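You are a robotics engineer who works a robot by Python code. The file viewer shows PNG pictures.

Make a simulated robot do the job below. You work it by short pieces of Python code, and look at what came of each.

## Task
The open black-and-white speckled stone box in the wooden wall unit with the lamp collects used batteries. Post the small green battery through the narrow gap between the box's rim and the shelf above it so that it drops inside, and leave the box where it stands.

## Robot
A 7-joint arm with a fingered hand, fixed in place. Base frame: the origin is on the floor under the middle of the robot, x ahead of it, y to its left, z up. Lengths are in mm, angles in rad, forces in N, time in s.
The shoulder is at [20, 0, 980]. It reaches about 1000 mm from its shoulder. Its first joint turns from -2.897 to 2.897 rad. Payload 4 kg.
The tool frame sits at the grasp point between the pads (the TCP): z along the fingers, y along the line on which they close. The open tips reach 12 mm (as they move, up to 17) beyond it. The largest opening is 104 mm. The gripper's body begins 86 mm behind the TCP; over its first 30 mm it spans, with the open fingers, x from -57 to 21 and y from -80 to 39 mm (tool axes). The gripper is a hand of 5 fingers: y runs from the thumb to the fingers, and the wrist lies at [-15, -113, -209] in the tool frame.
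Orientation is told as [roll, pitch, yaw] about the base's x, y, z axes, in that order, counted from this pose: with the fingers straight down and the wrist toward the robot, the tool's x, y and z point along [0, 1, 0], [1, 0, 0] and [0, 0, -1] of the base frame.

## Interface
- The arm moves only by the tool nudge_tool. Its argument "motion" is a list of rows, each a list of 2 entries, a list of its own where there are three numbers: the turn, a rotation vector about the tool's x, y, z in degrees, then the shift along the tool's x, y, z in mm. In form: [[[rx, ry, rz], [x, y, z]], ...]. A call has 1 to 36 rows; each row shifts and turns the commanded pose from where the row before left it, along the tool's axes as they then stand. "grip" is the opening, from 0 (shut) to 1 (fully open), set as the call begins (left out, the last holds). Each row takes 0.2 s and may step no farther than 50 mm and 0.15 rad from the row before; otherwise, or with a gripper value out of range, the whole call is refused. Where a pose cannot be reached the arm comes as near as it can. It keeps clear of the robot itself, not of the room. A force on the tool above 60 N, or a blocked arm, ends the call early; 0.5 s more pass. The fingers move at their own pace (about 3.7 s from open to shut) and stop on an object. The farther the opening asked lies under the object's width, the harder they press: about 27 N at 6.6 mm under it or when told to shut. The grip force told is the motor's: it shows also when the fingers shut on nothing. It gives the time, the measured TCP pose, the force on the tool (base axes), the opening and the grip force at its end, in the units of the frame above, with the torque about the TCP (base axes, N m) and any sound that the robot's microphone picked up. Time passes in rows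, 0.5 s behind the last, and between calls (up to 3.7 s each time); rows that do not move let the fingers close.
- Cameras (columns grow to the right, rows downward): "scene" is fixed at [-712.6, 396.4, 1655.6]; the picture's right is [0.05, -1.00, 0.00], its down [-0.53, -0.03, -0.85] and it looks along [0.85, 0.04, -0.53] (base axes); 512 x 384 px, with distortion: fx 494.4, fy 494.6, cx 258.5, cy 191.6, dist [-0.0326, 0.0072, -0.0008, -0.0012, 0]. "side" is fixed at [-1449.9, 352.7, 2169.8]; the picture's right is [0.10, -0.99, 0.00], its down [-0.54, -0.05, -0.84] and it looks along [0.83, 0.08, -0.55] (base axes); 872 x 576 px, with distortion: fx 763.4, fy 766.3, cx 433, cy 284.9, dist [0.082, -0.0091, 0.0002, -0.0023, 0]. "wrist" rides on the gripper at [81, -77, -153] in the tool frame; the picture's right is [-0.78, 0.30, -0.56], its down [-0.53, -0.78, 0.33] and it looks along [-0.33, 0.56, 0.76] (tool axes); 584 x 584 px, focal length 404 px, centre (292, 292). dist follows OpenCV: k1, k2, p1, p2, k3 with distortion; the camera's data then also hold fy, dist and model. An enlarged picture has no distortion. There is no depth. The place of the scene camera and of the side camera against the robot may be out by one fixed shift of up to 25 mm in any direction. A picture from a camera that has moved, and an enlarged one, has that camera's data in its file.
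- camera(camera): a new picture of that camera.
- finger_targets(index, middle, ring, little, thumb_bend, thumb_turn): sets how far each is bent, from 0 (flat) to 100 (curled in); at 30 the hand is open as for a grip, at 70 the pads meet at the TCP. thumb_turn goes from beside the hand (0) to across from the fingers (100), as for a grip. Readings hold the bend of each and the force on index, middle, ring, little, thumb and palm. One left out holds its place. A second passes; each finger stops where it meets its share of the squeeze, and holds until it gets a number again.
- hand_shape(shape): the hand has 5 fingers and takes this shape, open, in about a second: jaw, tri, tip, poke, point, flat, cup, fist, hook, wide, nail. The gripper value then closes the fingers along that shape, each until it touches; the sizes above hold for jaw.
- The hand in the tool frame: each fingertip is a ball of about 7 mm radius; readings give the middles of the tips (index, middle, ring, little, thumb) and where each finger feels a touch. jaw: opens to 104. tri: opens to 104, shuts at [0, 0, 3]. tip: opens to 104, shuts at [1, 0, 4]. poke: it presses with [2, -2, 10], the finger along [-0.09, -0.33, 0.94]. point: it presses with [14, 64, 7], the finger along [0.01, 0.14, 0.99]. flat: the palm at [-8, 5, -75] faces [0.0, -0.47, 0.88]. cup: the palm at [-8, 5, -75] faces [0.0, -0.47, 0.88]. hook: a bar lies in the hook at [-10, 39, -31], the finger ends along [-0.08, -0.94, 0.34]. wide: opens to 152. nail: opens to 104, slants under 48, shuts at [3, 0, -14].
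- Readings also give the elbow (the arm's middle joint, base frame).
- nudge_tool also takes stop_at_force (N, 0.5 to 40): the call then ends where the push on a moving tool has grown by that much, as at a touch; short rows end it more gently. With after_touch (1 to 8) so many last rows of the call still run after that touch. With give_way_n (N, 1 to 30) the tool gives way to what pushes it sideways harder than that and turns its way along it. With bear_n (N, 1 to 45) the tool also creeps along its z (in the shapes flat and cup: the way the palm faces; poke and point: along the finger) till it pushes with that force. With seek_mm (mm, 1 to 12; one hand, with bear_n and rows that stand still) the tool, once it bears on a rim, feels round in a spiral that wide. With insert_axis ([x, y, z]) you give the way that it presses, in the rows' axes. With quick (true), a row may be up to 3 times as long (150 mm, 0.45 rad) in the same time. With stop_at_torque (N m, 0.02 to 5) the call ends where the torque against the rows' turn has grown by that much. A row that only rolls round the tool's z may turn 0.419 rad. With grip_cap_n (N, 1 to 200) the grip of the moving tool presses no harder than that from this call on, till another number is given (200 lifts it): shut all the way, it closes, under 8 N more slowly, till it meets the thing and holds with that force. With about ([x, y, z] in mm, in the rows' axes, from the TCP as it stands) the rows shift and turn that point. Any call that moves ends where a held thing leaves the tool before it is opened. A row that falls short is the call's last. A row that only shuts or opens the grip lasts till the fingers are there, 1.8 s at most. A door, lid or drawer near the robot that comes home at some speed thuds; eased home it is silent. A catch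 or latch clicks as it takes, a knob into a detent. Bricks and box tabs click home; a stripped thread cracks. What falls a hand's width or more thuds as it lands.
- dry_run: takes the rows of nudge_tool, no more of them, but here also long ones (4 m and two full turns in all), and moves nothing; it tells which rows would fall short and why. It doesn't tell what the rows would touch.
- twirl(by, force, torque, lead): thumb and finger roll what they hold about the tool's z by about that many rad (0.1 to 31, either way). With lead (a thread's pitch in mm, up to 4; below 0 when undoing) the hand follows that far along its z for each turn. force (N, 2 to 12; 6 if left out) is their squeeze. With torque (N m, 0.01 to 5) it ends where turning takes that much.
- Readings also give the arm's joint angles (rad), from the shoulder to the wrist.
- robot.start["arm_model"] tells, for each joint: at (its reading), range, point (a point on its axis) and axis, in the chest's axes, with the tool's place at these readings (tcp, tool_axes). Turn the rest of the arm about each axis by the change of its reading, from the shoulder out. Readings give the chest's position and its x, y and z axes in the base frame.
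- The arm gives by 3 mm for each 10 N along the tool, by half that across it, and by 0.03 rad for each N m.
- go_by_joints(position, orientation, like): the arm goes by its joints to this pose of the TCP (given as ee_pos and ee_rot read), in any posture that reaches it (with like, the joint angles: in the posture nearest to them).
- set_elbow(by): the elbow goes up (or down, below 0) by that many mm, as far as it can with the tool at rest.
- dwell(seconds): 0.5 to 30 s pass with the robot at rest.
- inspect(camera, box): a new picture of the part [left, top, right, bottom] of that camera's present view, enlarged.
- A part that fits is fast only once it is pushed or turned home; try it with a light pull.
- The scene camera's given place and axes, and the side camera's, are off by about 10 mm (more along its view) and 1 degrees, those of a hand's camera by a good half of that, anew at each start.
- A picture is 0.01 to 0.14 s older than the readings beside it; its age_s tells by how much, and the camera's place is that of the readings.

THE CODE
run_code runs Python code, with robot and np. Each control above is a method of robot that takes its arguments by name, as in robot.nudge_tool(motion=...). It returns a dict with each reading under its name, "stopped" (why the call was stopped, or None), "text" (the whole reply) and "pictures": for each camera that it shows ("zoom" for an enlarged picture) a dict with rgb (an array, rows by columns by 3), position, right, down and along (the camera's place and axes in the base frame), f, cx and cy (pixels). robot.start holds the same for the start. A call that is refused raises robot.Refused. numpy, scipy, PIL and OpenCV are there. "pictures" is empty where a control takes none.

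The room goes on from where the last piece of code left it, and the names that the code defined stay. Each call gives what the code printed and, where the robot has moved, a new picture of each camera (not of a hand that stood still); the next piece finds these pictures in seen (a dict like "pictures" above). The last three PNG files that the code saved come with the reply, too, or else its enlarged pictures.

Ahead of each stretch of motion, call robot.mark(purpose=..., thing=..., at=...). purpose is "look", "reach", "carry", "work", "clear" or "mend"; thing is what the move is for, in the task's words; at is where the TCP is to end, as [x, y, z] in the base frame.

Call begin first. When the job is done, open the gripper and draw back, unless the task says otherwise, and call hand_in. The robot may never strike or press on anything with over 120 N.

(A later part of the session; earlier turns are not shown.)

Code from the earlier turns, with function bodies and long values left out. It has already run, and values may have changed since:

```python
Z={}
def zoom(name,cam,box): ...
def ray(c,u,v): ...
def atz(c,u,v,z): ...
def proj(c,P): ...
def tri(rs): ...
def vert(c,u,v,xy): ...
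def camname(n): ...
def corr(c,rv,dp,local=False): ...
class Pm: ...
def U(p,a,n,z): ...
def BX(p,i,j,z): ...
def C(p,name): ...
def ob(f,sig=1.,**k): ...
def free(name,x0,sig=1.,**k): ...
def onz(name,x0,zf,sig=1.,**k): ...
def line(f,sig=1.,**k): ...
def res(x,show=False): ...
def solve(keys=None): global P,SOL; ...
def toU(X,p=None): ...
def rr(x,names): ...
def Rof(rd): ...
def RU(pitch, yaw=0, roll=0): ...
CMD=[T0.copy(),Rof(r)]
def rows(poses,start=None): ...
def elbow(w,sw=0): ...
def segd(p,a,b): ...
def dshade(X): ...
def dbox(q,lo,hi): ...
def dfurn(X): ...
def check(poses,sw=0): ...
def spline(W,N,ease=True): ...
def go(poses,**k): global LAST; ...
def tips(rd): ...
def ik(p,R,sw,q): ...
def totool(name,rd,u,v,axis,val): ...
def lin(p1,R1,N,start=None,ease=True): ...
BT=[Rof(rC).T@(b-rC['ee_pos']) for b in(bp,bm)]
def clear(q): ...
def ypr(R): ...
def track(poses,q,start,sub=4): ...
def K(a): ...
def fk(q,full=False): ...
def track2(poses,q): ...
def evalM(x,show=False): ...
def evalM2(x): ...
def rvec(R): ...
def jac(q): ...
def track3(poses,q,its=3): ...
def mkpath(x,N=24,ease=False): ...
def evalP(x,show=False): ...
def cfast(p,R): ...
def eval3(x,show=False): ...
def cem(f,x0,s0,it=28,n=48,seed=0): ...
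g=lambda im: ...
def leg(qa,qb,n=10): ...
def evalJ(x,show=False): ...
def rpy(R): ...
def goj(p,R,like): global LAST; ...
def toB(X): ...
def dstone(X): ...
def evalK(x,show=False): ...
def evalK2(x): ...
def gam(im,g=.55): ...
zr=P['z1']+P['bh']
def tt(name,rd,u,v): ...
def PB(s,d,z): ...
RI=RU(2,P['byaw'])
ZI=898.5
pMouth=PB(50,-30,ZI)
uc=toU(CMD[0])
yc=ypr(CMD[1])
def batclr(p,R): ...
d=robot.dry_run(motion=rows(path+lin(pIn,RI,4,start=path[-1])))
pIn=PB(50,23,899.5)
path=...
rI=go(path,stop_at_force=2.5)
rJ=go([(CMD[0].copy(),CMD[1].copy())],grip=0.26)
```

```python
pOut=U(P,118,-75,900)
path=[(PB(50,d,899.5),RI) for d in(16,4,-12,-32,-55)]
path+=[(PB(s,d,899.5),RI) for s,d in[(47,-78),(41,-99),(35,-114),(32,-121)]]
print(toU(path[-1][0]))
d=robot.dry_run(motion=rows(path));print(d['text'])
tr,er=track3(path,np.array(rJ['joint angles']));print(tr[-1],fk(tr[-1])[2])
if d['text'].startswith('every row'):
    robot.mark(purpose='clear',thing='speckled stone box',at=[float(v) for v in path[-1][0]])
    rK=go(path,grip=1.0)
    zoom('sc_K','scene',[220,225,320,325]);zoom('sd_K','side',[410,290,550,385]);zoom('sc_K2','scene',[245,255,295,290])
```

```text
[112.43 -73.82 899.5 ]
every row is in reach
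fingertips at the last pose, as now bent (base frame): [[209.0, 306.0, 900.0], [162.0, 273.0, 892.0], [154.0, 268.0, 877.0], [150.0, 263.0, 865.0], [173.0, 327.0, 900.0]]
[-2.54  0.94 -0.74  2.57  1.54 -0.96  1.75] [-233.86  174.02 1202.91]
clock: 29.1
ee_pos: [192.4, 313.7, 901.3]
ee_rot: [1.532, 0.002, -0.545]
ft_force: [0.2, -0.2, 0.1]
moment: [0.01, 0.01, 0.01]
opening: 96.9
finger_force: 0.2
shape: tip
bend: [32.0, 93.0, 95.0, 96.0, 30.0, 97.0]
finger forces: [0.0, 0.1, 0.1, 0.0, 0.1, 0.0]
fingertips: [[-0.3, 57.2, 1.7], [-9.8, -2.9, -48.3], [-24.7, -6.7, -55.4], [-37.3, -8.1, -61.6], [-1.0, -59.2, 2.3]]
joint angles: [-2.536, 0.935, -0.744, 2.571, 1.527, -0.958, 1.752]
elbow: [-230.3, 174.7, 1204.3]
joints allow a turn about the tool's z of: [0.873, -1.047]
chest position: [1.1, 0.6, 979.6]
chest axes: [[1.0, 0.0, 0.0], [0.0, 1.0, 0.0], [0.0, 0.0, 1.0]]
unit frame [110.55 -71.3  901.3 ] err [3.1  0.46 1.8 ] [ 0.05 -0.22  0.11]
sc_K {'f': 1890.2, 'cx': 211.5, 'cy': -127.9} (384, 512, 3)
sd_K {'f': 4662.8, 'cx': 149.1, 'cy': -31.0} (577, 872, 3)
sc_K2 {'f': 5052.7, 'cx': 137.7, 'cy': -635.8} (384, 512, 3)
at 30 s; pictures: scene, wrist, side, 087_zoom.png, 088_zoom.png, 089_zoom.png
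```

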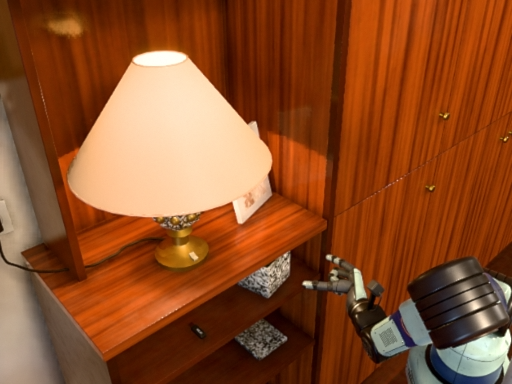

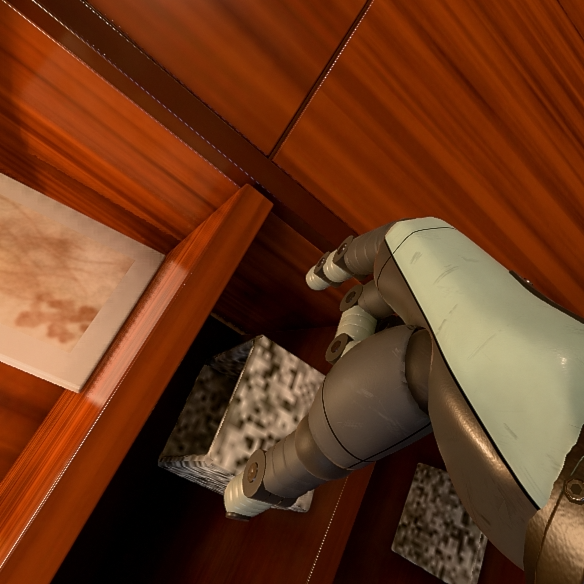

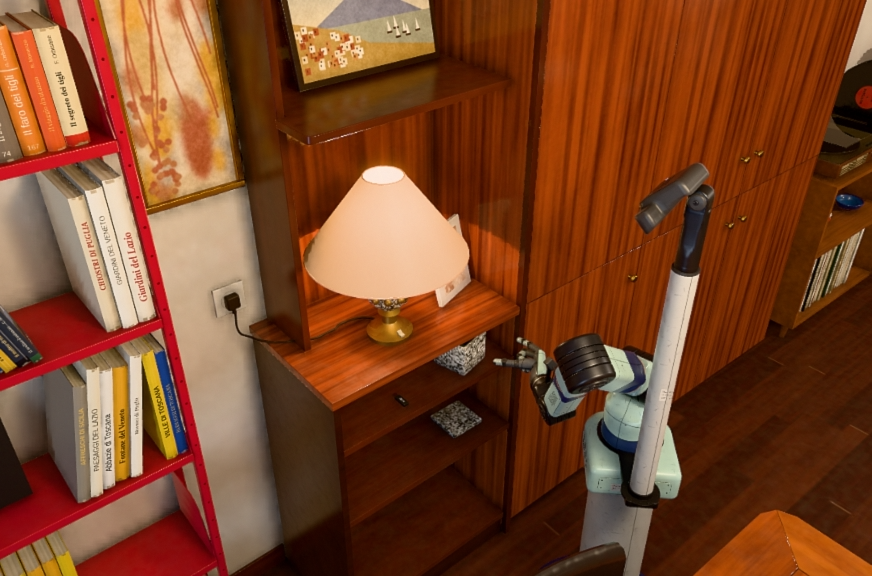

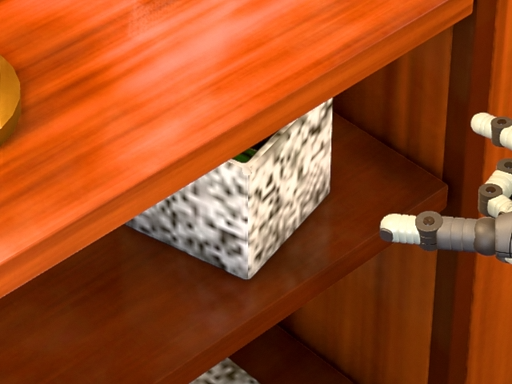

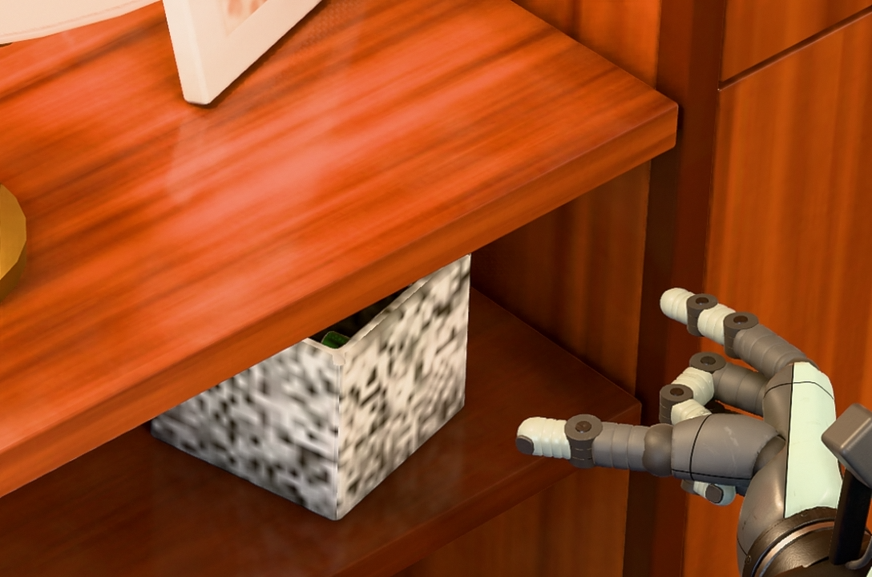

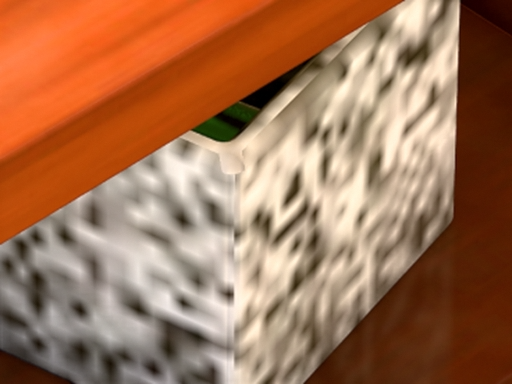

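Request:
hand_in()

```text
Handed in.
```

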